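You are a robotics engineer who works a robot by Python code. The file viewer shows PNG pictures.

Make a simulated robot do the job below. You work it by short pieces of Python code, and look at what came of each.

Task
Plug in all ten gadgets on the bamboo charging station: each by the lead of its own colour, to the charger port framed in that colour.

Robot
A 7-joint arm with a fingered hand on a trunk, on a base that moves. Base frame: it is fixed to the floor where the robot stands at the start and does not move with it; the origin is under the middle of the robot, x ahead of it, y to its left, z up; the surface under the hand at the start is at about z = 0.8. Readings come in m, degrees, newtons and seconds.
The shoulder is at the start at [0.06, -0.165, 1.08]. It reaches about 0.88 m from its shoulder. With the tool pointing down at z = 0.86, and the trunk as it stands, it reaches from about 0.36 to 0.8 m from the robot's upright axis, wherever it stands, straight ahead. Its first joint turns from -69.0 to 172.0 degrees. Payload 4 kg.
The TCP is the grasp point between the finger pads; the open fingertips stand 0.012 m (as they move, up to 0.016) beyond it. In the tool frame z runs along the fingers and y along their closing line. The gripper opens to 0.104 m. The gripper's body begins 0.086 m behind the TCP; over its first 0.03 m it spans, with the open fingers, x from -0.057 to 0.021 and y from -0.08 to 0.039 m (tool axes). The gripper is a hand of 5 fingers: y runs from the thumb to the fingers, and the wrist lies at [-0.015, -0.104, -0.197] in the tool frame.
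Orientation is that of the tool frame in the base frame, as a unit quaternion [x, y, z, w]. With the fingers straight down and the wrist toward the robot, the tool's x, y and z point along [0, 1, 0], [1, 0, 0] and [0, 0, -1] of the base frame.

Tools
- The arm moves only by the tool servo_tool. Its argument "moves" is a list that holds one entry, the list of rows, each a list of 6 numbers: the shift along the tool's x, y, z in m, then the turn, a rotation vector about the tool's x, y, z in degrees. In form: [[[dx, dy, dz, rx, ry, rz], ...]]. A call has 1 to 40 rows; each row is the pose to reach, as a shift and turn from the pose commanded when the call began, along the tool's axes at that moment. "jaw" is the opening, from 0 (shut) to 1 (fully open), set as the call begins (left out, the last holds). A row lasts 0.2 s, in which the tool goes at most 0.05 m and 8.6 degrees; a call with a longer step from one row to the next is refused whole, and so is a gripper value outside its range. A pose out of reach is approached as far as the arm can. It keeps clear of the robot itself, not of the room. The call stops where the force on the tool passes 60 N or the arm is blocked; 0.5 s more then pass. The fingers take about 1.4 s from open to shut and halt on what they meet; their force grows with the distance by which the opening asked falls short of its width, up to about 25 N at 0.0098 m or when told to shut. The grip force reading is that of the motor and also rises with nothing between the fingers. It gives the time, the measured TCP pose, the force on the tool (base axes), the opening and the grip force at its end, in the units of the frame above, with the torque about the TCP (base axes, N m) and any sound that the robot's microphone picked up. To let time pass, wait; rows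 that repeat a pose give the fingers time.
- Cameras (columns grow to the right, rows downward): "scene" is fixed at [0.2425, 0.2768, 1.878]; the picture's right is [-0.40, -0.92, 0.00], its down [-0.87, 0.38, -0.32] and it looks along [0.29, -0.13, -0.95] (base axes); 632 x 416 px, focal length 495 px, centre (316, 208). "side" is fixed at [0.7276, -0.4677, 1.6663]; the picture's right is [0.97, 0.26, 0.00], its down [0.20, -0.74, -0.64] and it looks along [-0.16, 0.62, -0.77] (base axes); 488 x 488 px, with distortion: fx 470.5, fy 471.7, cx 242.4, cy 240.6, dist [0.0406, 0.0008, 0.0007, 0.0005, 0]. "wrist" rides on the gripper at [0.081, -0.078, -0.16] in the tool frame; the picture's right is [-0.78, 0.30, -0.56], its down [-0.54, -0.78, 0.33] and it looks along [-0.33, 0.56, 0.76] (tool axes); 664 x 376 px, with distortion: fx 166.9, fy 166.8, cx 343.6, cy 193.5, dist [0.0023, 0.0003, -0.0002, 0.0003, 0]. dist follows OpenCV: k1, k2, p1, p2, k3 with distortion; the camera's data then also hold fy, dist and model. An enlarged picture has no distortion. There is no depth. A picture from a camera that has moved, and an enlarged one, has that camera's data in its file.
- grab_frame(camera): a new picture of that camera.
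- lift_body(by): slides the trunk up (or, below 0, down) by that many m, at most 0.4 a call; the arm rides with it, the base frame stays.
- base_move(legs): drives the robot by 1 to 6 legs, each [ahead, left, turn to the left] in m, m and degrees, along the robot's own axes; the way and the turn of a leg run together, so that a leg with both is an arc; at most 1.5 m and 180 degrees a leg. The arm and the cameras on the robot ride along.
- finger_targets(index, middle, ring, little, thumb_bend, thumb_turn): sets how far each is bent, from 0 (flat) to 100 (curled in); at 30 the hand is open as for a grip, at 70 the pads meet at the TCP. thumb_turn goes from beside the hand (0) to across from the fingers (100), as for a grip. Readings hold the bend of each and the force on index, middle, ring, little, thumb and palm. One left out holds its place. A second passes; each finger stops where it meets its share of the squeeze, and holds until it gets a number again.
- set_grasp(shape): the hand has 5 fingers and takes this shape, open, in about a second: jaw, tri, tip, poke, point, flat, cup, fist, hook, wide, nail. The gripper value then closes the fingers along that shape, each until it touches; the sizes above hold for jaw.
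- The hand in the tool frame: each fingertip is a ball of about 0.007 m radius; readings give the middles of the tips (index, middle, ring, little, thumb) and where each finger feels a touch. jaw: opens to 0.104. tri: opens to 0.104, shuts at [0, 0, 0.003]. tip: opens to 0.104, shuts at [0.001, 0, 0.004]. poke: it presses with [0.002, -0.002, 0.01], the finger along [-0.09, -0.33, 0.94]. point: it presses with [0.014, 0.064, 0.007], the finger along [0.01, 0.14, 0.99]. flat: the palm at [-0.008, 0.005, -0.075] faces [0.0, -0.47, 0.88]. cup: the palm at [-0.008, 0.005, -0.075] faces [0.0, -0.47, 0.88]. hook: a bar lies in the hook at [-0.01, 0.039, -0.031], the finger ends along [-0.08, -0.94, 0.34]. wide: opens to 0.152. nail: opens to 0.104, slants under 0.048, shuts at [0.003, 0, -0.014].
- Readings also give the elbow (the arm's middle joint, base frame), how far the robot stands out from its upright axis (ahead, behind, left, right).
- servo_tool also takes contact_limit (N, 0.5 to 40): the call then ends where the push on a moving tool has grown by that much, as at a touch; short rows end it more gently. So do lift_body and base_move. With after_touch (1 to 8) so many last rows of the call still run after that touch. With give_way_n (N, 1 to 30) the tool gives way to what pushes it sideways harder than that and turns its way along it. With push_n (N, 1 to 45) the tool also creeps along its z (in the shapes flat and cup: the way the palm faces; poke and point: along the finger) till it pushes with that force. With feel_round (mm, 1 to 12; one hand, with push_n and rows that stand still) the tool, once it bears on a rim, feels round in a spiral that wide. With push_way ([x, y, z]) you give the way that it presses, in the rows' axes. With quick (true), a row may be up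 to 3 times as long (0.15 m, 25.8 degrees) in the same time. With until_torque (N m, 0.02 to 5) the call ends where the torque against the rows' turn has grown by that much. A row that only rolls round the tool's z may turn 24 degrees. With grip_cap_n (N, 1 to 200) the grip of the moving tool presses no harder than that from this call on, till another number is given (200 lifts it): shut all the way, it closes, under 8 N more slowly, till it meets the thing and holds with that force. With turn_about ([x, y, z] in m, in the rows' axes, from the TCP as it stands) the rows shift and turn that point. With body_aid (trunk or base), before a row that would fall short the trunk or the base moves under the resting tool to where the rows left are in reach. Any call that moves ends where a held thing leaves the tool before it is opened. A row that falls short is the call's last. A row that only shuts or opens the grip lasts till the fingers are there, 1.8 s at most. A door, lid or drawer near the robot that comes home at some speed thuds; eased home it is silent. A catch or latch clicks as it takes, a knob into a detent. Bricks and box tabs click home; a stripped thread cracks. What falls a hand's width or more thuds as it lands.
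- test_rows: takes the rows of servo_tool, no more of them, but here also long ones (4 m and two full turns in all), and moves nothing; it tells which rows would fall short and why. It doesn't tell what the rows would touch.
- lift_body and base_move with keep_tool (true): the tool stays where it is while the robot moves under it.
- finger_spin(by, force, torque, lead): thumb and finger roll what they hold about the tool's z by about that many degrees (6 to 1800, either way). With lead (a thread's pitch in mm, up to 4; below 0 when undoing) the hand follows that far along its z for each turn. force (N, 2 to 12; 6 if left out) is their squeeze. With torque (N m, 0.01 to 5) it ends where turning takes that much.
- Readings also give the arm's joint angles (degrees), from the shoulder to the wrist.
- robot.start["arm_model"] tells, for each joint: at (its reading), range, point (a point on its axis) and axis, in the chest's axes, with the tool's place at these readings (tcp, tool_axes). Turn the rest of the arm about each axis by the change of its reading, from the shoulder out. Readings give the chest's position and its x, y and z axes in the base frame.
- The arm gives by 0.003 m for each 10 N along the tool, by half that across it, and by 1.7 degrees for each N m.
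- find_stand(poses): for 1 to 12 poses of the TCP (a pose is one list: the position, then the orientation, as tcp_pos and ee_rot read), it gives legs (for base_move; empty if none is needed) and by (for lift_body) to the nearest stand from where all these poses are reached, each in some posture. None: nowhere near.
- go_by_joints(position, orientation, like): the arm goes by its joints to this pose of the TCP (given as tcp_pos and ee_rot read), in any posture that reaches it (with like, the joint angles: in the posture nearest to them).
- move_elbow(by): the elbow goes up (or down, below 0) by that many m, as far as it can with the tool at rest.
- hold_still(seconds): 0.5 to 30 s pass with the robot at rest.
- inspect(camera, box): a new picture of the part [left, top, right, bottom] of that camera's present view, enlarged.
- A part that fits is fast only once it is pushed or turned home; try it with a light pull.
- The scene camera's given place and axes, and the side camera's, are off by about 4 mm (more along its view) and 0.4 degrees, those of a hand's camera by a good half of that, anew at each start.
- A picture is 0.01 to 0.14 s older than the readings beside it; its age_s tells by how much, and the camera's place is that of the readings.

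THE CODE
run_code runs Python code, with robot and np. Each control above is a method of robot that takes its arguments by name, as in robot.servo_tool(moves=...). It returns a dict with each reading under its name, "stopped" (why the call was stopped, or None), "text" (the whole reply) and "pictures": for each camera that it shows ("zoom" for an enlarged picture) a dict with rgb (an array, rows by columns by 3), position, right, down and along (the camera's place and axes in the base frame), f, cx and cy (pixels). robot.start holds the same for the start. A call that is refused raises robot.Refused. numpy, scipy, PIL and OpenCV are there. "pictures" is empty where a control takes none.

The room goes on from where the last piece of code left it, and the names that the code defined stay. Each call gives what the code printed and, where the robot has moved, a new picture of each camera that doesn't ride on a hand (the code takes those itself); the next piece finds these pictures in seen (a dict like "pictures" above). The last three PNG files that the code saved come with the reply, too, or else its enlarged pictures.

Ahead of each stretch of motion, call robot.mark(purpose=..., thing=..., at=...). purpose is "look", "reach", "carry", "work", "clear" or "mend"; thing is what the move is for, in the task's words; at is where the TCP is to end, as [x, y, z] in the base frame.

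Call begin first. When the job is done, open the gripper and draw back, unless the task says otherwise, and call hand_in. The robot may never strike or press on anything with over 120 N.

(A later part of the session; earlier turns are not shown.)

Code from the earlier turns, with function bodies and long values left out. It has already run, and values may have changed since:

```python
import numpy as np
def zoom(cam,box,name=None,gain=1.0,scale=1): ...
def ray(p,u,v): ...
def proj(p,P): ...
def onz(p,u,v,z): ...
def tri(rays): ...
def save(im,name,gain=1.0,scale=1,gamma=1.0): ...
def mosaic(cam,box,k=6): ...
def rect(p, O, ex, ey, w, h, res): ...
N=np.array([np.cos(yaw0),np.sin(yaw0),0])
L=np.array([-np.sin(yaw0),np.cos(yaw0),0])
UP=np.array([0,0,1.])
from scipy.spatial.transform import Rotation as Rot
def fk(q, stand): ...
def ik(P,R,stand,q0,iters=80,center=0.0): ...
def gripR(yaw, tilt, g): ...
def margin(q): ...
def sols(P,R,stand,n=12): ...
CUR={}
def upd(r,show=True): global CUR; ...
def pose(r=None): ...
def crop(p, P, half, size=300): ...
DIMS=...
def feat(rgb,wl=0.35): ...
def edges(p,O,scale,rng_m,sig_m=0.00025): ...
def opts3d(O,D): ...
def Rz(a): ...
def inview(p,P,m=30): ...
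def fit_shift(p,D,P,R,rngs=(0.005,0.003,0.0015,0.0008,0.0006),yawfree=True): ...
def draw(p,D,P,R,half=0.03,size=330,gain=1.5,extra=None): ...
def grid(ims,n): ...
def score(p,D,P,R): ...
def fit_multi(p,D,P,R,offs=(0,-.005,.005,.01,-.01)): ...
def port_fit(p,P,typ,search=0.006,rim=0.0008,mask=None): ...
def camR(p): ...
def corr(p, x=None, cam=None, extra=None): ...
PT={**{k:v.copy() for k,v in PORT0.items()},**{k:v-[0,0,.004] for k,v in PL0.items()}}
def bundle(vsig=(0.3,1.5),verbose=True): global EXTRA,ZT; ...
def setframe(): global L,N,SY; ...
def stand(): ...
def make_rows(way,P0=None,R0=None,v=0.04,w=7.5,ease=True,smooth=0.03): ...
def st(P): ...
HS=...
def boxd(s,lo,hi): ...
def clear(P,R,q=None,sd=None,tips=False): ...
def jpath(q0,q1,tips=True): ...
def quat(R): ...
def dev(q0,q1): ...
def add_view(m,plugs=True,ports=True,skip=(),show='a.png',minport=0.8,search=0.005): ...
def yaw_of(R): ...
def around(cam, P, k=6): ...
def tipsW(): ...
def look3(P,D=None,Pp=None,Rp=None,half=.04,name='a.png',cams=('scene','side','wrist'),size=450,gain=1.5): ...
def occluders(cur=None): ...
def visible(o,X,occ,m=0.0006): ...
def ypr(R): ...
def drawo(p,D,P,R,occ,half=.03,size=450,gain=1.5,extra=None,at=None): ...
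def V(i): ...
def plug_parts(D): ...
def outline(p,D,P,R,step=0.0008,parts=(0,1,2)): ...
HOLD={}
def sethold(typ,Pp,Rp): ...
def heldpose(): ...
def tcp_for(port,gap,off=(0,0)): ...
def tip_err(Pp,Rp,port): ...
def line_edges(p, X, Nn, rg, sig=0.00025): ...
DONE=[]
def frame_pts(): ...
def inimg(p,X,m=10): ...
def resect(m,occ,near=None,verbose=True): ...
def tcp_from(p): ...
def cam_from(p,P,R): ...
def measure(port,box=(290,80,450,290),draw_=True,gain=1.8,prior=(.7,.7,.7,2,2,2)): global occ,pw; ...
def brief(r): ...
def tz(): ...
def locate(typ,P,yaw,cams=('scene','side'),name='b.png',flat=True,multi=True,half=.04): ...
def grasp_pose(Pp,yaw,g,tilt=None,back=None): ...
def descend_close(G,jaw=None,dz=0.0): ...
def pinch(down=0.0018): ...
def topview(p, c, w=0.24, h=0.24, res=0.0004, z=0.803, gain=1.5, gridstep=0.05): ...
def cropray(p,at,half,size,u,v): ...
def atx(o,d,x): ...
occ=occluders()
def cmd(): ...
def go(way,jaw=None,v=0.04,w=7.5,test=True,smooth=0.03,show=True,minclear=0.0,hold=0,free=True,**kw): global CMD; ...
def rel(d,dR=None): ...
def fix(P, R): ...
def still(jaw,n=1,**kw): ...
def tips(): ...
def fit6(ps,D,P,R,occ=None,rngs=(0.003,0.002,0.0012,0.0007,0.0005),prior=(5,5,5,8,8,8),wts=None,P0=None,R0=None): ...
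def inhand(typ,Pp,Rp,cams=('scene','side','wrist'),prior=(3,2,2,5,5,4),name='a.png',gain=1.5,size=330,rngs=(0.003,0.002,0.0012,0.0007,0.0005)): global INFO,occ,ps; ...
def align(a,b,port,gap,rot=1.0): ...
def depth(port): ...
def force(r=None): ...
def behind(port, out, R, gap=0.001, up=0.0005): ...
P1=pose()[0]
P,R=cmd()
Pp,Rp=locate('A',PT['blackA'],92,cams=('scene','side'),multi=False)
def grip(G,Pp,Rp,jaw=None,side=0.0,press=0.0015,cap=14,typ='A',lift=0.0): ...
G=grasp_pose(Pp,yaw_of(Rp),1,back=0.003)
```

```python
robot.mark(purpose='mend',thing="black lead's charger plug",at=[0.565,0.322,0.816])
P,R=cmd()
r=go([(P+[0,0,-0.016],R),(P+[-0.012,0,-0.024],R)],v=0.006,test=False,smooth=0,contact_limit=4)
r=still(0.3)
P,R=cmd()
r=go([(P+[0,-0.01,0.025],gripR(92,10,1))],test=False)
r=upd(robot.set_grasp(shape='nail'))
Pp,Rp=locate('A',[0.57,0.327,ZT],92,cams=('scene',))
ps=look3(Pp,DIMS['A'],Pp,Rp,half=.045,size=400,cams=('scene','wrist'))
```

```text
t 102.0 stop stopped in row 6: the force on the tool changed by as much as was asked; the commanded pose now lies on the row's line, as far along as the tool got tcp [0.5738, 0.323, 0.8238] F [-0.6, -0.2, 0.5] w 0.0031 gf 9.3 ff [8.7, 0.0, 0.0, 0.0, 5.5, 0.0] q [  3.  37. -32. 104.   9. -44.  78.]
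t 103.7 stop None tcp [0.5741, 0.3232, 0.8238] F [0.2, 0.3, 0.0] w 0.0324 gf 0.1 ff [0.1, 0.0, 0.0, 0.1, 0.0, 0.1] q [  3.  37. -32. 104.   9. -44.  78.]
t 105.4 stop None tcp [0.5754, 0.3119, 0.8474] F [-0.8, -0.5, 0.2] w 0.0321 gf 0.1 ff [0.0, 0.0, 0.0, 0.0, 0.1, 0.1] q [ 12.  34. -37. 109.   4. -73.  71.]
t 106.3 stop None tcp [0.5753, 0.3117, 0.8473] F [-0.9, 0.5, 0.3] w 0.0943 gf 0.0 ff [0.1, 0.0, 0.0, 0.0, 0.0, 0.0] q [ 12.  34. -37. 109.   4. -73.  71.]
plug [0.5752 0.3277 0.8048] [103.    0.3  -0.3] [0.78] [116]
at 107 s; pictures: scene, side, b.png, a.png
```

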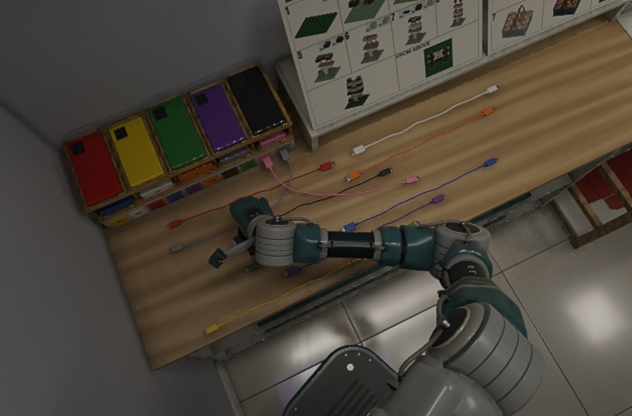

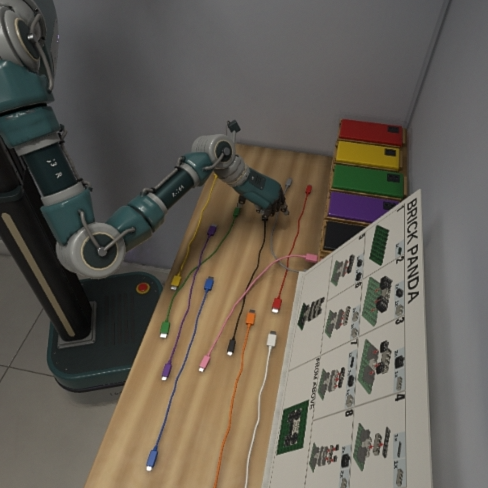

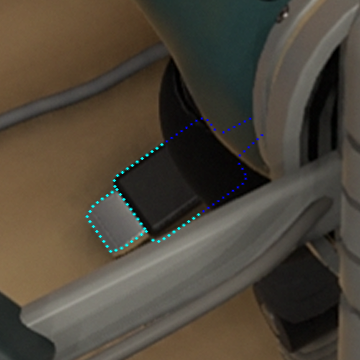

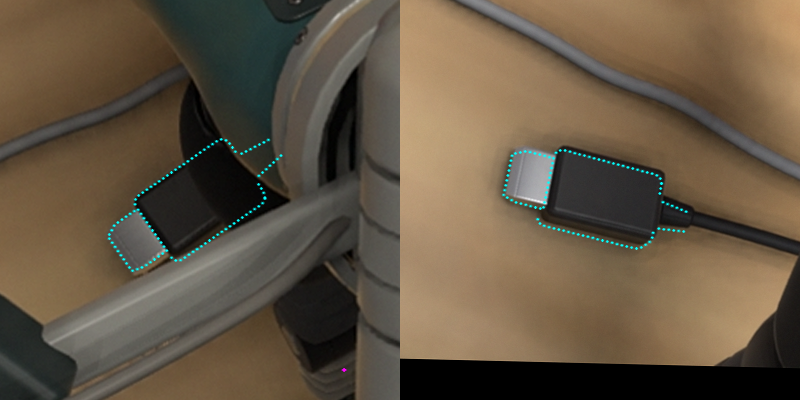

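```python
NAILC=np.array([0.002,0,-0.015])
def nail_pose(Pp,yaw,g=1,tilt=15,back=0.004,h=0.009):
    R=gripR(yaw,tilt,g); c=Pp-back*Rz(yaw)[:,0]; c[2]=ZT-0.0045+h
    return c-R@NAILC,R
G=nail_pose(Pp,yaw_of(Rp)); print(G[0],clear(*G)[:2])
robot.mark(purpose='reach',thing="black lead's charger plug",at=list(G[0]))
r=go([(G[0]+UP*.03,G[1]),(G[0]+UP*.014,G[1])],jaw=0.25,v=0.012,smooth=0.005,hold=2); print((pose()[0]-G[0])*1e3); tips()
Pm=pose()[0]; e=Pm-cmd()[0]; T=G[0]-0.4*e*[1,1,0]-UP*.004
r=go([(T+UP*.010,G[1]),(T,G[1])],v=0.003,test=False,smooth=0,contact_limit=4,minclear=-0.004); print((pose()[0]-G[0])*1e3); tips()
ps=look3(Pp,DIMS['A'],Pp,Rp,half=.045,size=400)
```

```text
[0.5757 0.3257 0.7942] [(0.0076902418675495274, 'table', 'ring1'), (0.09407933063490279, 'station', 'lknk')]
t 109.2 stop None tcp [0.5763, 0.3251, 0.8079] F [-0.1, 0.5, -0.8] w 0.0244 gf 0.0 ff [0.0, 0.0, 0.0, 0.0, 0.1, 0.0] q [ 12.  36. -39. 102.  12. -55.  63.]
[ 0.6234 -0.6468 13.6566]
   tips [0.0029, 0.0166, -0.0151] [0.0023, -0.0204, -0.0164] touch None
t 111.3 stop stopped in row 8: the force on the tool changed by as much as was asked; the commanded pose now lies on the row's line, as far along as the tool got tcp [0.576, 0.3258, 0.7933] F [0.1, -0.6, 0.1] w 0.0257 gf 0.0 ff [0.0, 0.1, 0.1, 0.0, 0.1, 0.0] q [ 12.  36. -40.  99.  11. -52.  64.]
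[ 0.3234  0.0532 -0.9434]
   tips [0.0017, 0.0207, -0.014] [0.0016, -0.021, -0.0152] touch None
at 111 s; pictures: scene, side, a.png
```

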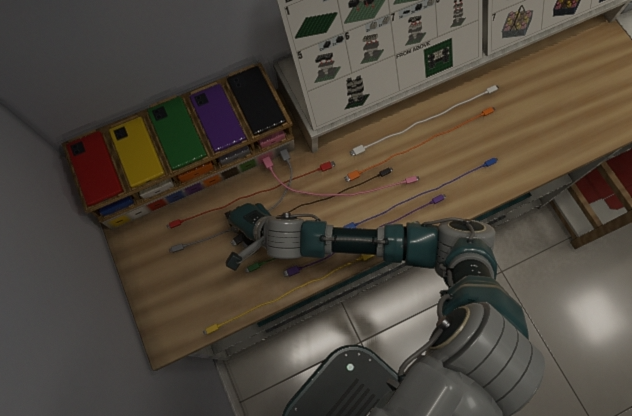

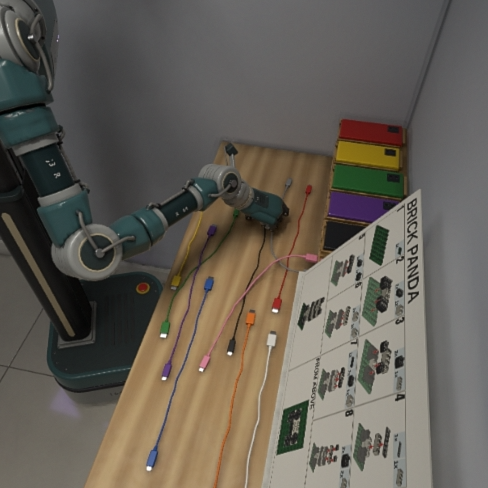

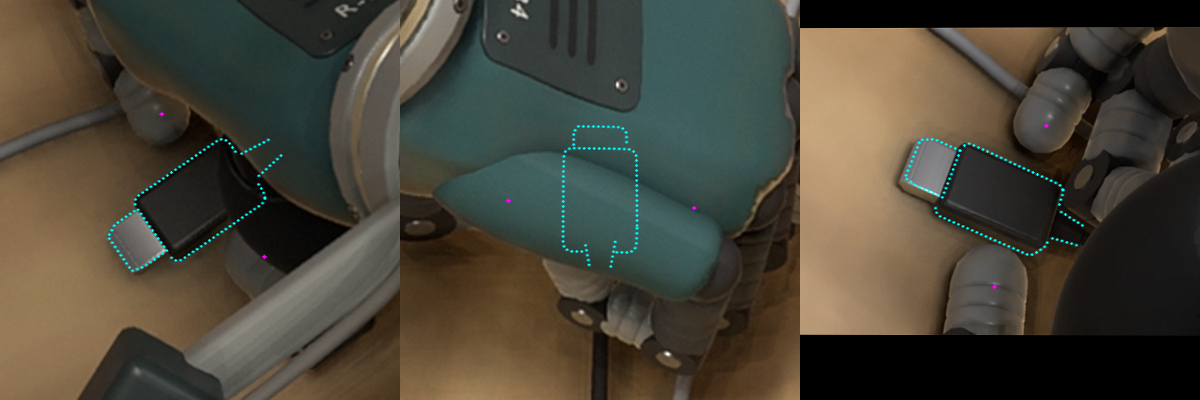

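```python
def downway(): return [float(x) for x in pose()[1].T@(-UP)]
r=upd(robot.servo_tool(moves=[[[0,0,0,0,0,0]]*2],push_n=3,push_way=downway())); CMD=None; tips(); brief(r)
r=upd(robot.servo_tool(moves=[[[0,0,0,0,0,0]]*2],push_n=3,push_way=downway(),jaw=0.0,grip_cap_n=12)); tips(); brief(r)
a,b=inhand('A',Pp,Rp,cams=('scene','wrist'),prior=(3,3,1.5,5,5,4),name='b.png'); sethold('A',a,b)
r=go([rel(UP*.025)],v=0.008,test=False); tips()
a,b=inhand('A',*heldpose())
```

```text
t 111.9 stop None tcp [0.5756, 0.326, 0.7929] F [1.5, -0.5, 3.1] w 0.0259 gf 0.1 ff [0.0, 0.1, 0.0, 0.0, 1.3, 0.0] q [ 12.  36. -40.  99.  11. -52.  64.]
   tips [0.0017, 0.0207, -0.014] [0.0016, -0.021, -0.0152] touch [None, [-0.0018, -0.0224, -0.0063]]
  > mean force: [0.53, -0.07, 1.58]
t 113.7 stop None tcp [0.5753, 0.3244, 0.7939] F [-1.2, -1.4, 3.3] w 0.0121 gf 11.8 ff [10.9, 0.1, 0.0, 0.0, 11.5, 0.0] q [ 12.  36. -40.  99.  11. -52.  64.]
   tips [0.0043, 0.0123, -0.0135] [0.0024, -0.0156, -0.015] touch [[0.0013, 0.0078, -0.0102], [0.0006, -0.0086, -0.0122]]
  > mean force: [0.45, -0.19, 3.2]
held [0.5745 0.3279 0.8067] [103.3  -0.5  -1.2] good [0.77 0.97] [109, 123] sd [0.34 0.13 1.05 1.64 1.67 0.74] sh [-1.46 -1.36  0.26] tool [ 0.0059 -0.0017 -0.012 ] moved [0.3 0.6 2. ]
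t 115.0 stop None tcp [0.5756, 0.3257, 0.8176] F [-0.9, 0.1, -1.5] w 0.0104 gf 11.6 ff [11.5, 0.1, 0.1, 0.1, 11.6, 0.0] q [ 12.  37. -39. 103.  12. -56.  64.]
   tips [0.0028, 0.0126, -0.0128] [0.0024, -0.0156, -0.015] touch [[0.0005, 0.0076, -0.0102], [0.0009, -0.0092, -0.011]]
held [0.5737 0.328  0.8295] [102.1   1.3   0.2] good [0.81 0.94] [105, 123] sd [0.42 0.13 1.26 1.67 1.55 0.73] sh [-0.11  0.01 -0.23] tool [ 0.0057 -0.0015 -0.0106] moved [-0.9  1.4 -0.9]
at 115 s; pictures: scene, side, b.png, a.png
```

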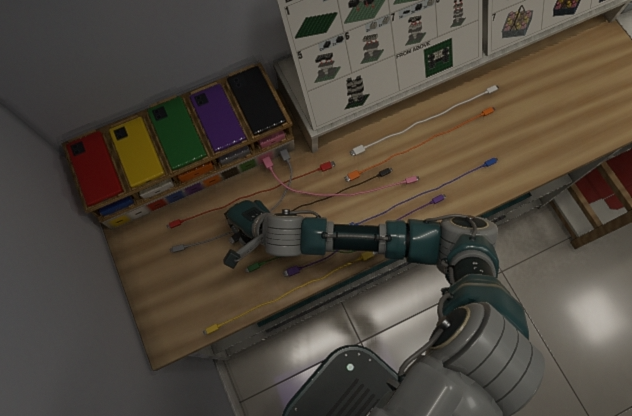

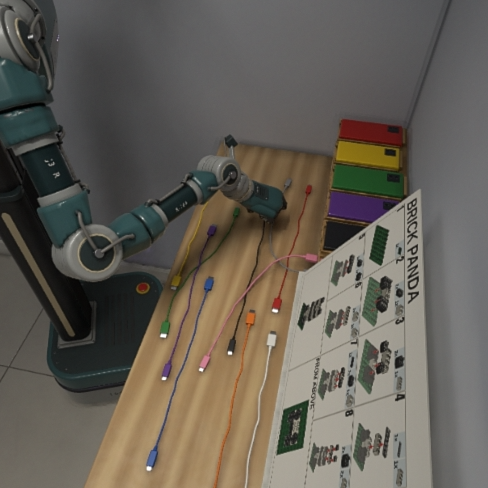

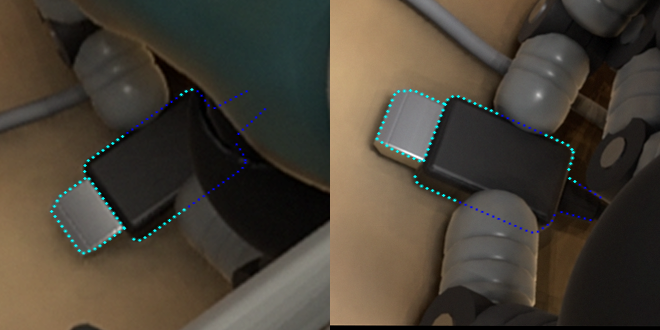

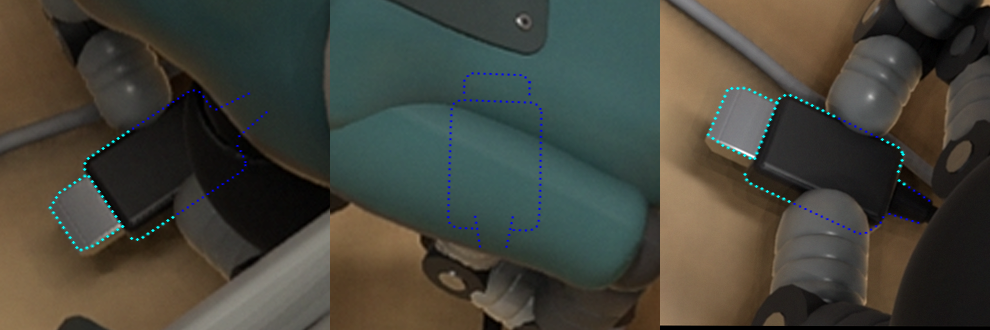

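```python
def occluders(cur=None):
    cur=cur or CUR; P,R=pose(cur); T=np.array(cur['fingertips']); S_=[]; nail=cur['shape']=='nail'
    def cap(a,b,r0,r1,n=5):
        for t in np.linspace(0,1,n): S_.append([*(np.array(a)*(1-t)+np.array(b)*t),r0*(1-t)+r1*t])
    ip=T[4]+([.001,-.020,-.009] if nail else [0,-.009,-.021]); cap(T[4]+([0,.001,0] if nail else [0,0,.001]),ip,.0083,.0098); cap(ip,[.004,-.036,-.052],.0098,.012); cap([.004,-.034,-.055],[.006,-.032,-.085],.016,.018,3)
    dip=T[0]+([.001,.015,-.005] if nail else [.001,.011,-.011]); pip=[.006,.043,-.036] if nail else [.005,.036,-.028]
    cap(T[0],dip,.0072,.0082); cap(dip,pip,.0082,.009); cap(pip,[.01,.026,-.07],.009,.011)
    for t,z,y in zip(T[1:4],(-.032,-.034,-.038),(.028,.022,.012)):
        d=np.array([t[0],.003,z-.005]); pp=np.array([t[0]-.002,y,z]); cap(t,d,.007,.008,3); cap(d,pp,.008,.009,3); cap(pp,[t[0]-.004,.025,-.07],.009,.011,4)
    S_+=[[-.004,0,-.1,.022],[-.033,0,-.1,.022],[-.015,-.03,-.11,.032],[-.015,-.06,-.14,.042],[*HS[14][:3],.055],[.088,-.087,-.172,.016]]
    S_=np.array(S_); return S_[:,:3]@R.T+P,S_[:,3]
sethold('A',a,Rz(yaw_of(b)))
Pt,Rt=tcp_for('A_black',0.012); P,R=cmd(); print(clear(*tcp_for('A_black',-0.008))[:2])
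robot.mark(purpose='carry',thing="black lead's charger plug",at=list(Pt))
r=go([(P+UP*.025+N*.01,Rz(-15)@R),(Pt-N*.025+UP*.012,Rz(12)@Rt),(Pt,Rt)],v=0.025,smooth=0.015); tips()
a,b=inhand('A',*heldpose(),gain=2.0); print(tip_err(a,b,'A_black'))
```

```text
[(0.010408471073830729, 'station', 'thb2'), (0.030602043557510623, 'table', 'ring1')]
t 118.4 stop None tcp [0.6857, 0.2911, 0.8151] F [0.4, -0.3, -0.3] w 0.0102 gf 12.1 ff [11.3, 0.0, 0.0, 0.1, 11.3, 0.0] q [  32.    1.  -18.   60.  -28. -101.  128.]
   tips [0.0028, 0.0126, -0.0128] [0.0024, -0.0156, -0.015] touch [[0.0011, 0.0071, -0.0107], [0.0009, -0.009, -0.0115]]
held [0.6874 0.2921 0.8268] [2.6 0.7 3.6] good [0.79] [92] sd [0.14 1.35 1.48 1.71 2.38 1.52] sh [0. 0. 0.] tool [ 0.0048 -0.001  -0.0108] moved [-0.9 -0.4 -0.2]
[-11.29   0.27  -2.11]
at 118 s; pictures: scene, side, a.png
```

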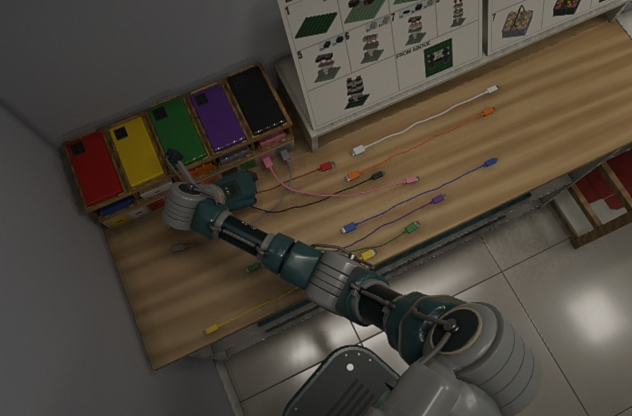

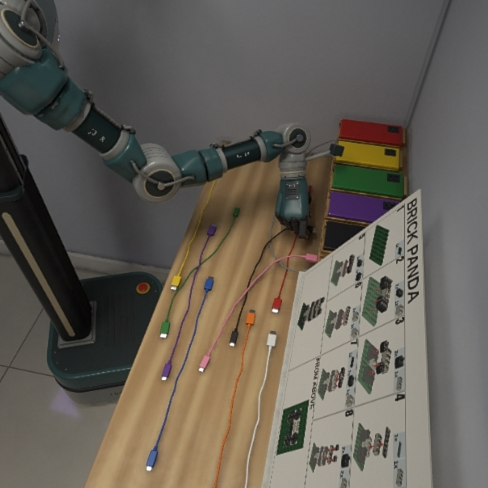

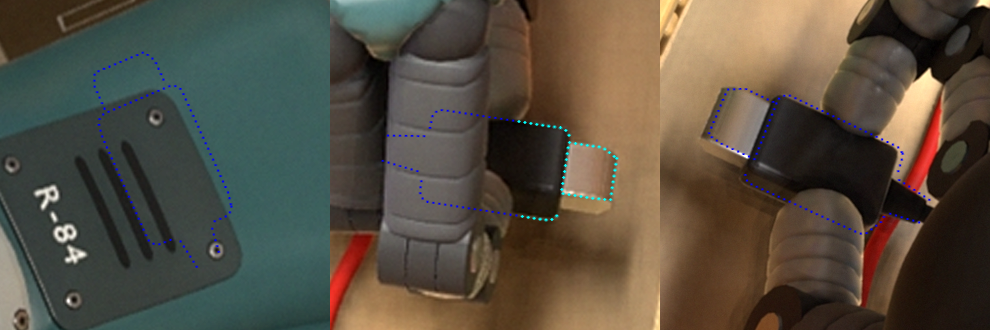

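```python
def visible(o,X,occ,m=0.0006):
    C,r=occ; k=np.linalg.norm(C-o,axis=1)>r+0.004; C,r=C[k],r[k]
    d=X-o; l=np.linalg.norm(d,axis=1); d=d/l[:,None]
    t=np.clip(d@(C-o).T,0,l[:,None]); dist=np.linalg.norm(o+d[:,None,:]*t[...,None]-C[None],axis=2)
    return (dist>r[None]+m).all(1)
def wrist_mean(p):
    P,R=pose(); P2,R2=tcp_from(p)
    return dict(cam_from(p,(P+P2)/2,Rot.from_matrix([R,R2]).mean().as_matrix()),loose=True)
def inhand(typ,Pp,Rp,cams=('scene','side','wrist'),prior=(3,2,2,5,5,4),name='a.png',gain=1.5,size=300,rngs=(0.003,0.002,0.0012,0.0007,0.0005),quiet=False):
    global ps,occ,INFO
    occ=occluders(); P,R=pose(); D=DIMS[typ]
    ps=[around(c,Pp) for c in cams]
    ps=[wrist_mean(p) if p['cam']=='wrist' else p for p in ps]
    a,b,info=fit6(ps,D,Pp,Rp,occ,prior=prior,rngs=rngs); INFO=info
    print('held',a,ypr(b),'good',info['good'],info['n'],'sd',info['sd'],'sh',info['sh']*1e3,'moved',np.round(Rp.T@(a-Pp)*1e3,1))
    if name: save(np.hstack([drawo(p,D,a+info['sh']*bool(p.get('loose')),b,occ,size=size,gain=gain) for p in ps]),name)
    return a,b
a,b=inhand('A',*heldpose(),gain=2.0,cams=('side','wrist'),name='b.png'); print(tip_err(a,b,'A_black'))
sethold('A',a,b)
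robot.mark(purpose='work',thing="black lead's charger plug",at=list(tcp_for('A_black',-0.008)[0]))
r=go([align(a,b,'A_black',0.0025,rot=0.7)],v=0.004,test=False,free=False)
a,b=inhand('A',*heldpose(),gain=2.0,cams=('side','wrist')); print(tip_err(a,b,'A_black'))
```

```text
held [0.6874 0.2925 0.8264] [2.6 0.3 2.9] good [0.77 0.87] [96, 122] sd [0.1  0.64 0.69 1.3  0.86 0.51] sh [ 0.99  0.21 -0.03] moved [-0.9  0.  -0.6]
[-11.3    0.68  -2.57]
t 119.7 stop None tcp [0.6934, 0.2908, 0.8186] F [-1.9, 0.6, 0.6] w 0.0102 gf 12.2 ff [11.5, 0.0, 0.0, 0.0, 11.5, 0.0] q [  34.    1.  -19.   56.  -29. -101.  128.]
held [0.6961 0.2929 0.8293] [3.2 1.8 2.8] good [0.85 0.72] [94, 118] sd [0.1  0.64 0.69 1.5  0.85 0.56] sh [-0.6  -0.32 -0.5 ] moved [ 1.   0.2 -0.6]
[-2.62  0.94  0.83]
at 120 s; pictures: scene, side, b.png, a.png
```

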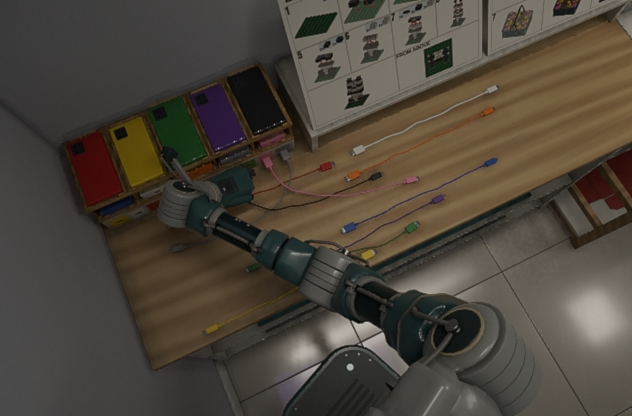

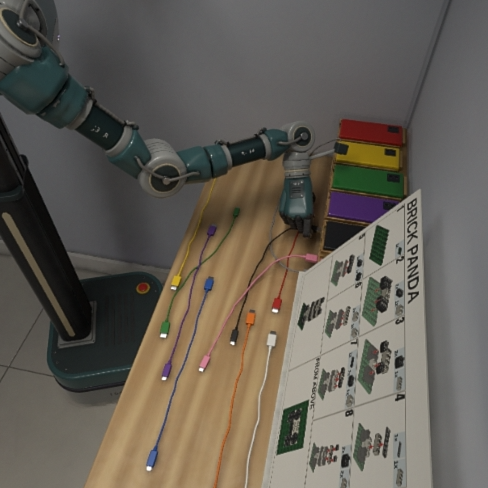

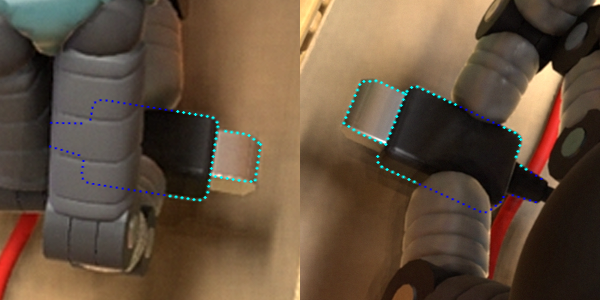

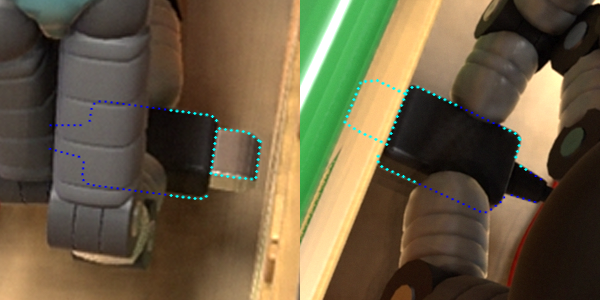

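```python
def enter(port,e,extra=0.005,limit=6):
    e=np.array(e)*1e-3; c=-(L*e[1]+UP*e[2])*0.8; P,R=cmd()
    r=go([(P+c+N*0.0008,R),(P+c+N*(-e[0]+extra),R)],v=0.002,smooth=0,contact_limit=limit,test=False,minclear=-0.005,free=False)
    d=depth(port); print('   depth',d,'F',force()); return d
def seat(port,dist=0.012,limit=17,up=0.15,**kw):
    F=force(); c=(L*F[1]+UP*F[2])*0.0003
    r=go([rel(N*dist+UP*dist*up+c)],v=0.0015,contact_limit=limit,test=False,minclear=-0.01,free=False,**kw); print('   depth',depth(port),'F',force()); tips()
    return 'snap' in str(r.get('heard'))
sethold('A',a,b)
d=enter('A_black',tip_err(a,b,'A_black'))
if d[0]>2.2: ok=seat('A_black',jaw=0,grip_cap_n=200)
ps=look3(PT['A_black']-N*.012,half=.03,size=300,cams=('side','wrist'),gain=2)
```

```text
t 121.1 stop None tcp [0.6989, 0.2896, 0.8176] F [-3.8, -1.8, -0.4] w 0.0101 gf 12.3 ff [12.0, 0.0, 0.1, 0.0, 11.4, 0.0] q [  35.    1.  -18.   54.  -28. -100.  128.]
   depth [ 2.82 -0.48 -0.17] F [-3.9 -1.6 -0.4]
t 123.3 stop None tcp [0.7089, 0.2904, 0.818] F [-12.0, -0.9, -0.2] w 0.0095 gf 25.5 ff [22.7, 0.1, 0.0, 0.0, 23.2, 0.1] q [ 38.   1. -18.  50. -28. -99. 128.]
  HEARD snap
   depth [12.87 -0.09  0.18] F [-12.   -0.4  -0.2]
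   tips [0.0036, 0.0123, -0.0127] [0.001, -0.0136, -0.0152] touch [[0.0015, 0.0077, -0.0124], [0.0012, -0.0088, -0.0137]]
at 123 s; pictures: scene, side, a.png
```

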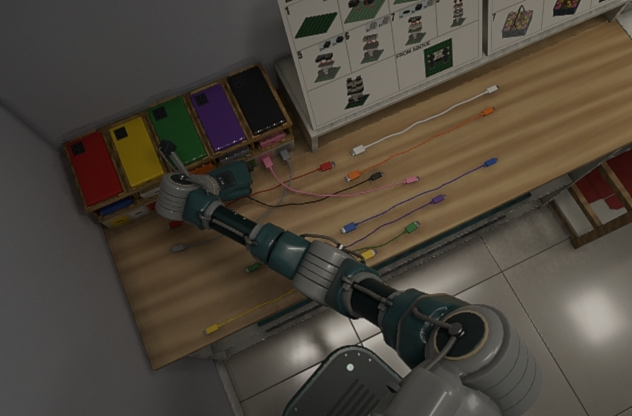

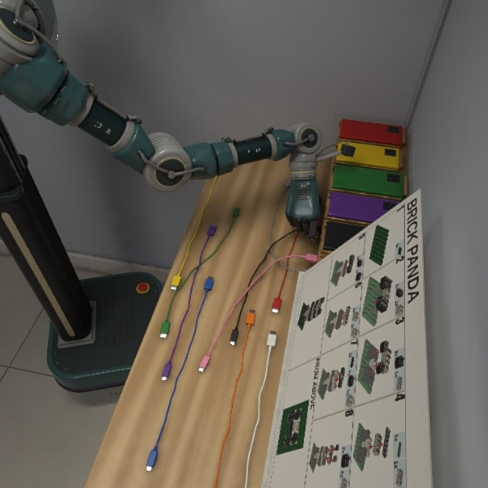

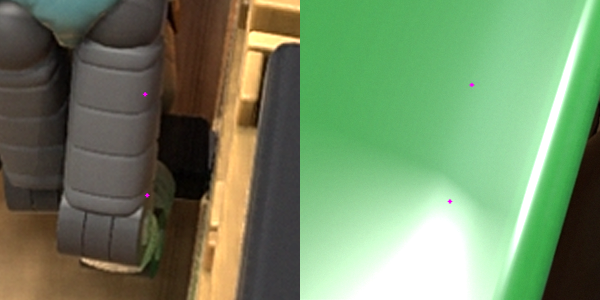

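```python
def tug(port,pull=3.0):
    if port not in DONE: DONE.append(port)
    F=force(); P1=pose()[0]
    r=go([rel(-N*(-F[0]+pull)*0.00055+(L*F[1]+UP*F[2])*.0002)],v=0.003,hold=1,test=False,minclear=-0.01,free=False); print('   pull',force(),round((pose()[0]-P1)@N*1e3,1))
tug('A_black')
robot.mark(purpose='clear',thing="black lead's charger plug",at=list(pose()[0]-N*.04+UP*.05))
r=still(0.23)
G=nail_pose(PT['purpleA'],88.5); P,R=cmd()
robot.mark(purpose='reach',thing="purple lead's charger plug",at=list(G[0]))
r=go([(P-N*.015+UP*.025,R),(P-N*.07+UP*.055,Rz(15)@R),(G[0]+UP*.05,G[1]),(G[0]+UP*.014,G[1])],smooth=0.02,jaw=0.25,minclear=-0.002); print((pose()[0]-G[0])*1e3); tips()
Pp,Rp=locate('A',PT['purpleA'],88.5,cams=('scene','side'),multi=False,name=None)
ps=look3(Pp+UP*.02,DIMS['A'],Pp,Rp,half=.07,size=440)
```

```text
t 124.6 stop None tcp [0.7059, 0.2923, 0.8189] F [-2.2, 0.0, -2.7] w 0.009 gf 25.3 ff [22.7, 0.0, 0.0, 0.1, 22.6, 0.1] q [  36.    1.  -18.   53.  -28. -100.  128.]
   pull [-2.2  0.1 -2.7] -2.9
t 126.2 stop None tcp [0.7057, 0.2912, 0.8193] F [-0.5, 0.3, 0.6] w 0.0247 gf 0.1 ff [0.0, 0.0, 0.0, 0.0, 0.0, 0.0] q [  36.    1.  -18.   53.  -28. -100.  128.]
t 129.6 stop None tcp [0.4604, 0.2465, 0.8065] F [-0.5, 0.7, 0.2] w 0.0264 gf 0.0 ff [0.0, 0.0, 0.0, 0.1, 0.0, 0.0] q [-12.  43. -36. 122. -11. -63.  88.]
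[-0.6072  1.8501 12.2566]
   tips [0.0019, 0.0196, -0.0131] [0.0023, -0.0219, -0.0147] touch None
plug [0.4612 0.2468 0.8047] [88.4  0.1 -1.5] [0.65] [138]
at 130 s; pictures: scene, side, a.png
```

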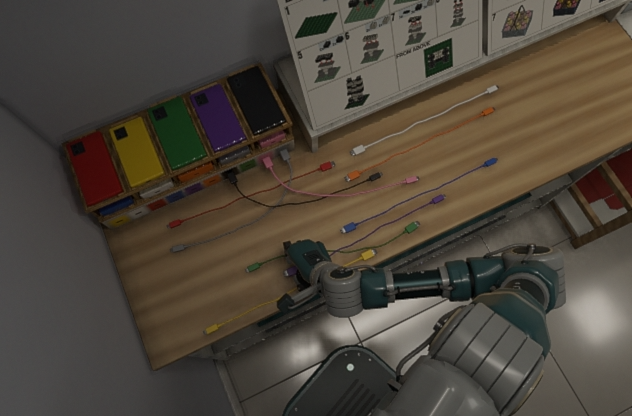

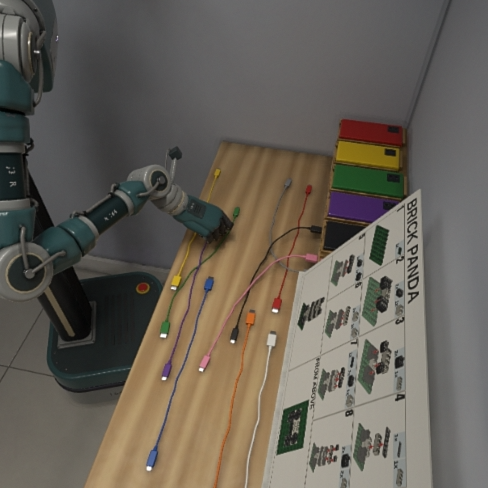

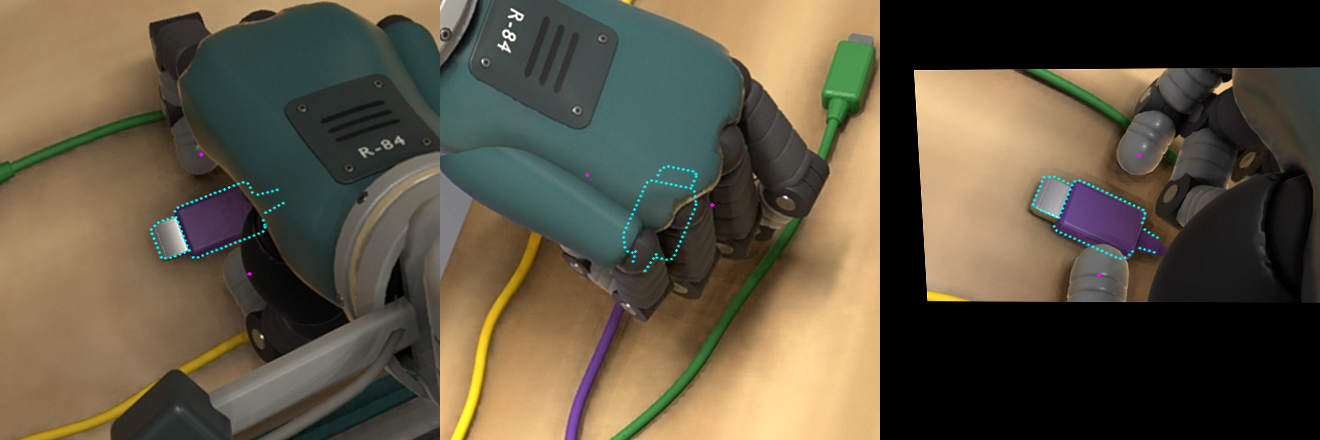

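```python
P,R=pose(); at=Pp+UP*.02
print('thumb IP',atx(*cropray(ps[0],at,.07,440,261,341),.012),'index PIP',atx(*cropray(ps[1],at,.07,440,349,202),-.003),'index DIP',atx(*cropray(ps[2],at,.07,440,270,97),.010))
def nail_grip(G,Pp,Rp,typ='A',jaw=None,side=0.0,cap=12,lift=0.025):
    global CMD
    e=pose()[0]-cmd()[0]; T=G[0]-0.4*e*[1,1,0]-UP*(.0035+e[2])+side*Rz(yaw_of(Rp))[:,1]
    r=go([(T+UP*.009,G[1]),(T,G[1])],v=0.004,test=False,smooth=0,contact_limit=4,minclear=-0.005,jaw=jaw,free=False); print('   off',np.round((pose()[0]-G[0])*1e3,1))
    r=upd(robot.servo_tool(moves=[[[0,0,0,0,0,0]]*2],push_n=3.5,push_way=downway()),False); CMD=None; print('   z',round((pose()[0]-G[0])[2]*1e3,1),r['ft_force'],r['finger forces'])
    r=upd(robot.servo_tool(moves=[[[0,0,0,0,0,0]]*2],push_n=3.5,push_way=downway(),jaw=0.0,grip_cap_n=cap)); tips()
    P,R=pose(); lat=(Pp-P)@R[:,1]; mid=(CUR['fingertips'][0][1]+CUR['fingertips'][4][1])/2
    sethold(typ,Pp+R[:,1]*(mid-lat)+UP*.0005,Rp)
    if lift: r=go([rel(UP*lift)],v=0.009,test=False); tips()
G=nail_pose(Pp,yaw_of(Rp),back=0.005)
nail_grip(G,Pp,Rp,lift=0.03)
a,b=inhand('A',*heldpose())
```

```text
thumb IP [ 0.012  -0.0429 -0.0332] index PIP [-0.003   0.0515 -0.0668] index DIP [ 0.01    0.0415 -0.0319]
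t 131.6 stop stopped in row 6: the force on the tool changed by as much as was asked; the commanded pose now lies on the row's line, as far along as the tool got tcp [0.4609, 0.2433, 0.7938] F [-0.3, -0.1, 1.1] w 0.0263 gf 0.1 ff [0.1, 0.1, 0.1, 0.0, 1.9, 0.0] q [-12.  42. -36. 119. -11. -61.  88.]
   off [-0.2 -0.4 -0.4]
   z -0.5 [0.5, 1.2, 2.3] [0.7, 0.1, 0.0, 0.0, 2.3, 0.0]
t 133.2 stop None tcp [0.4613, 0.243, 0.7936] F [0.8, 0.7, 3.2] w 0.0153 gf 11.0 ff [0.8, 0.0, 0.1, 0.1, 2.0, 0.1] q [-13.  42. -36. 119. -11. -61.  88.]
   tips [0.0031, 0.0139, -0.014] [0.0033, -0.0157, -0.0148] touch [[0.0026, 0.008, -0.0141], [-0.0003, -0.0154, -0.0109]]
t 135.2 stop None tcp [0.462, 0.2435, 0.821] F [-0.8, 0.2, 0.3] w 0.0115 gf 5.7 ff [5.7, 0.0, 0.0, 0.0, 5.5, 0.0] q [-12.  44. -34. 124.  -9. -65.  87.]
   tips [0.003, 0.0129, -0.0135] [0.0032, -0.0149, -0.0145] touch [[0.0024, 0.0082, -0.0115], [0.0021, -0.0091, -0.0128]]
held [0.4612 0.2479 0.8343] [88.5  0.1  1.7] good [0.9  0.   0.98] [126, 14, 129] sd [0.24 0.1  1.05 1.47 1.24 0.57] sh [-0.47  0.32  0.17] moved [ 0.6 -0.   1.7]
at 135 s; pictures: scene, side, a.png
```

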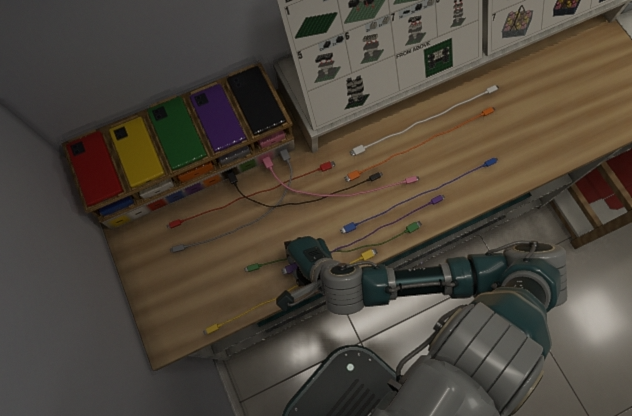

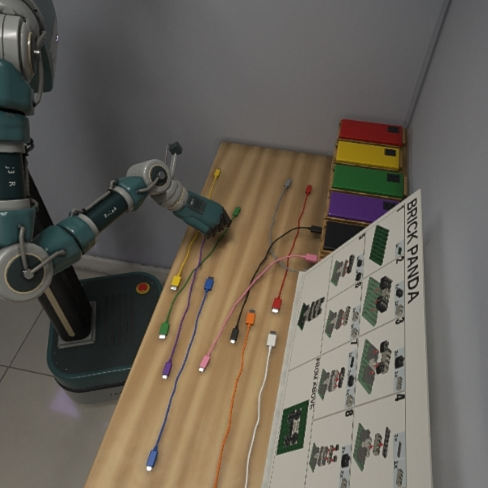

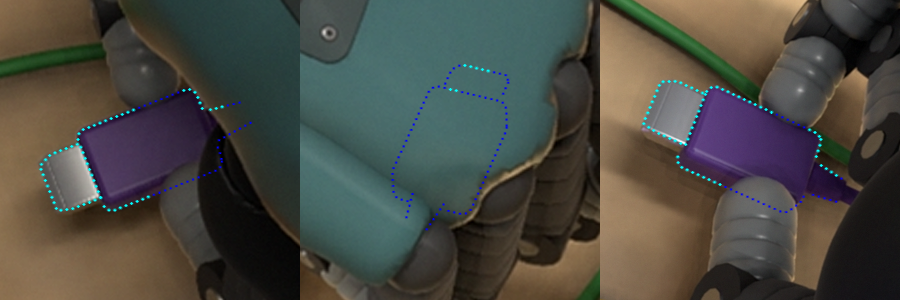

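```python
sethold('A',a,Rz(yaw_of(b)))
Pt,Rt=tcp_for('A_purple',0.012); P,R=cmd()
robot.mark(purpose='carry',thing="purple lead's charger plug",at=list(Pt))
way=[(np.array([0.48,0.225,0.92]),Rz(-5)@R),(np.array([0.585,0.235,1.01]),Rz(-25)@R)]
go(way+[(np.array([0.63,0.33,0.93]),Rz(35)@Rt),(Pt-N*.025+UP*.012,Rz(12)@Rt),(Pt,Rt)],test='only',v=.03)
r=go(way,v=0.03,jaw=0,grip_cap_n=24); tips()
z=zoom('side',[170,200,330,360],'c.png',1.5,1.5)
```

```text
(0.022894315635682585, 'station', 'cam') 20 every row is in reach

t 137.7 stop None tcp [0.5856, 0.2355, 1.0086] F [0.2, 0.3, 1.0] w 0.0112 gf 10.9 ff [10.3, 0.1, 0.0, 0.1, 10.3, 0.0] q [  17.   38.  -23.  130.    9. -107.   86.]
   tips [0.003, 0.0129, -0.0135] [0.0032, -0.0149, -0.0145] touch [[0.0008, 0.008, -0.0094], [0.0007, -0.0084, -0.0115]]
at 138 s; pictures: scene, side, c.png
```

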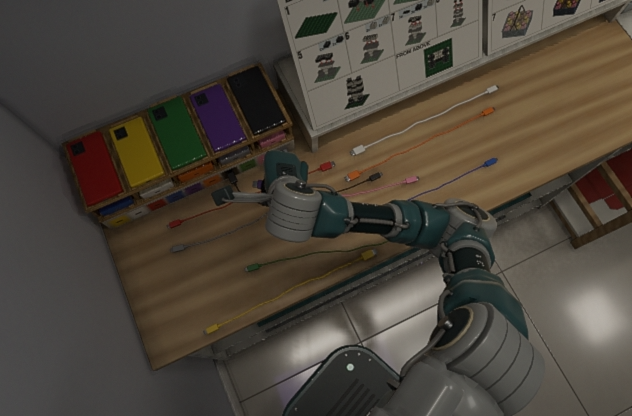

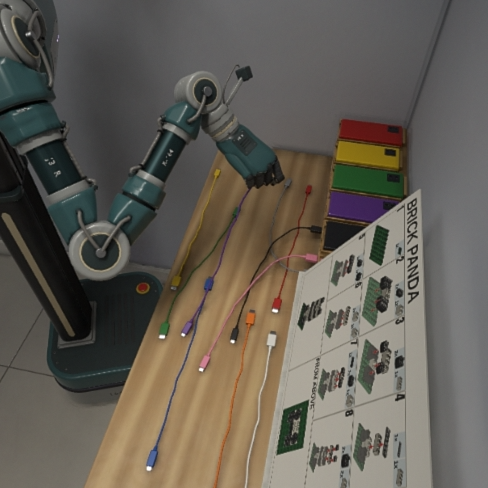

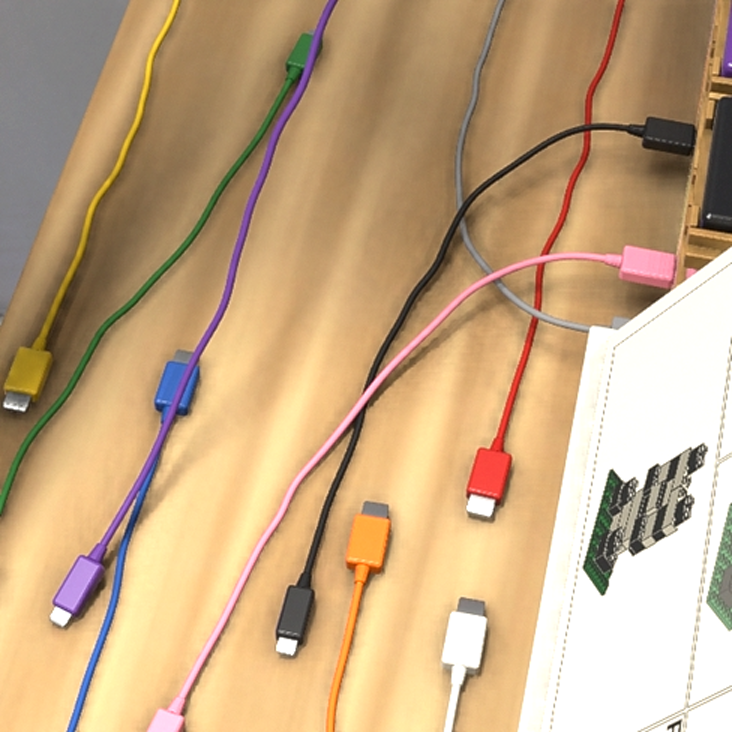

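```python
P,R=cmd()
def noseup(R,deg):
    p=(R@HOLD['R'])[:,0]; ax=np.cross(p,UP); ax/=np.linalg.norm(ax); return Rot.from_rotvec(ax*deg,degrees=True).as_matrix()@R
r=go([(np.array([0.66,0.245,1.045]),noseup(Rz(-8)@R,18))],v=0.025); tips()
z=zoom('side',[170,200,330,360],'c.png',1.5,1.2)
```

```text
t 139.7 stop None tcp [0.6599, 0.2443, 1.0435] F [0.0, 0.7, 0.4] w 0.0112 gf 11.2 ff [10.2, 0.0, 0.1, 0.1, 10.4, 0.1] q [ 17.  36. -15. 124.   7. -93.  93.]
   tips [0.003, 0.0129, -0.0135] [0.0032, -0.0149, -0.0145] touch [[0.0013, 0.0083, -0.0105], [0.0006, -0.0089, -0.0109]]
at 140 s; pictures: scene, side, c.png
```

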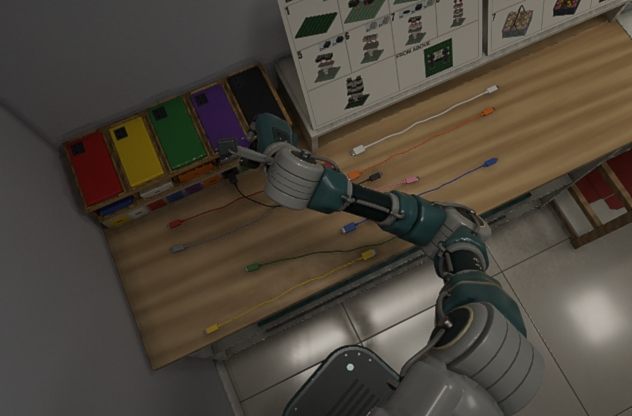

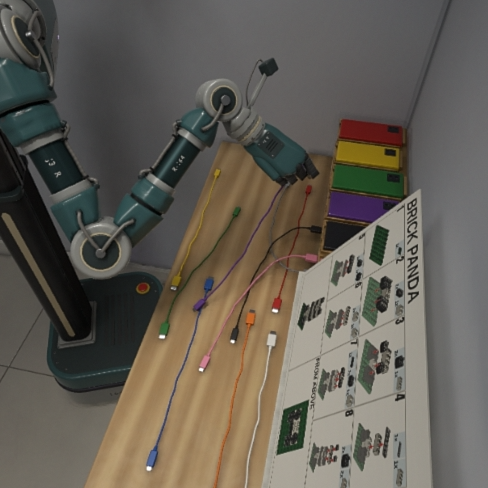

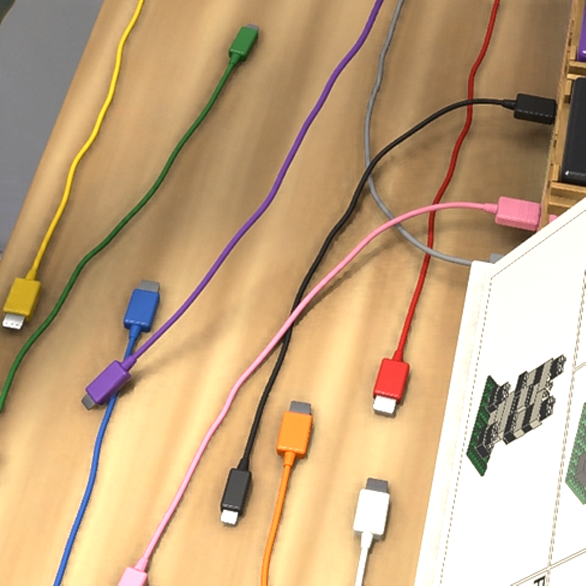

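```python
P,R=cmd(); Pt,Rt=tcp_for('A_purple',0.012)
way=[(np.array([0.715,0.262,1.058]),R),(np.array([0.66,0.33,0.97]),noseup(Rz(40)@Rt,10)),(Pt-N*.03+UP*.03-L*.015,Rz(15)@Rt),(Pt,Rt)]
r=go(way,v=0.025,smooth=0.01); tips()
z=zoom('side',[170,200,330,360],'c.png',1.5,1.0)
a,b=inhand('A',*heldpose(),gain=2.0); print(tip_err(a,b,'A_purple'))
```

```text
t 143.6 stop None tcp [0.6785, 0.3797, 0.8146] F [0.3, 0.3, -0.8] w 0.01 gf 10.5 ff [11.6, 0.0, 0.1, 0.0, 11.6, 0.0] q [  46.   -4.  -34.   38.  -13. -100.  142.]
   tips [0.0039, 0.0134, -0.0129] [0.0017, -0.0149, -0.015] touch [[0.003, 0.0075, -0.0096], [0.0011, -0.0088, -0.0109]]
held [0.6835 0.3808 0.827 ] [6.3 0.6 3.7] good [0.91 0.95] [106, 138] sd [0.1  0.66 0.65 1.16 0.69 0.43] sh [0.33 1.05 0.69] moved [ 0.7  0.  -0.9]
[-11.68   2.47  -1.93]
at 144 s; pictures: scene, side, c.png, a.png
```

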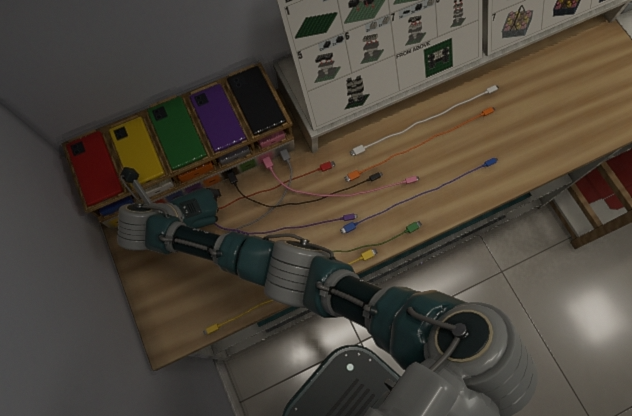

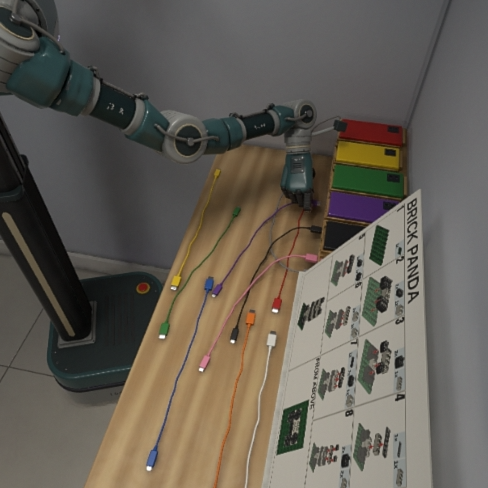

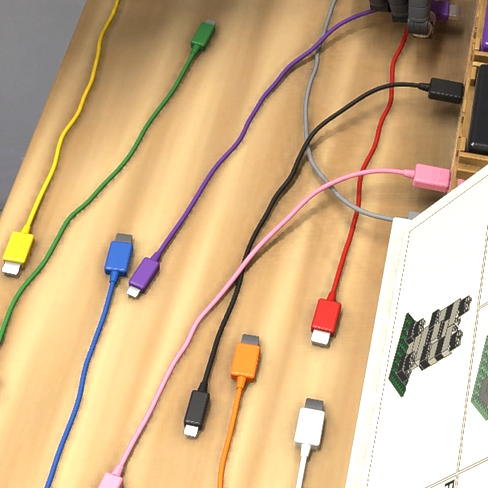

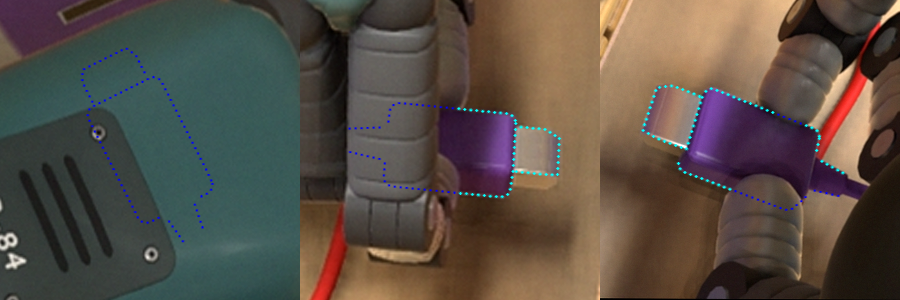

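```python
sethold('A',a,b)
robot.mark(purpose='work',thing="purple lead's charger plug",at=list(tcp_for('A_purple',-0.008)[0]))
r=go([align(a,b,'A_purple',0.0028,rot=0.9)],v=0.004,w=2,test=True,free=False)
a,b=inhand('A',*heldpose(),gain=2.0,cams=('side','wrist')); print(tip_err(a,b,'A_purple'))
```

```text
t 145.8 stop None tcp [0.6877, 0.3763, 0.8174] F [-0.1, -1.0, -0.6] w 0.01 gf 11.0 ff [10.5, 0.0, 0.0, 0.0, 10.5, 0.0] q [ 54.  -8. -42.  20.  -5. -96. 147.]
held [0.6931 0.3778 0.8292] [0.6 0.5 2.6] good [0.97 0.31] [102, 135] sd [0.09 0.66 0.66 1.16 0.8  0.58] sh [0.45 0.39 0.19] moved [ 0.3 -0.  -0.5]
[-2.21 -3.11  0.22]
at 146 s; pictures: scene, side, a.png
```

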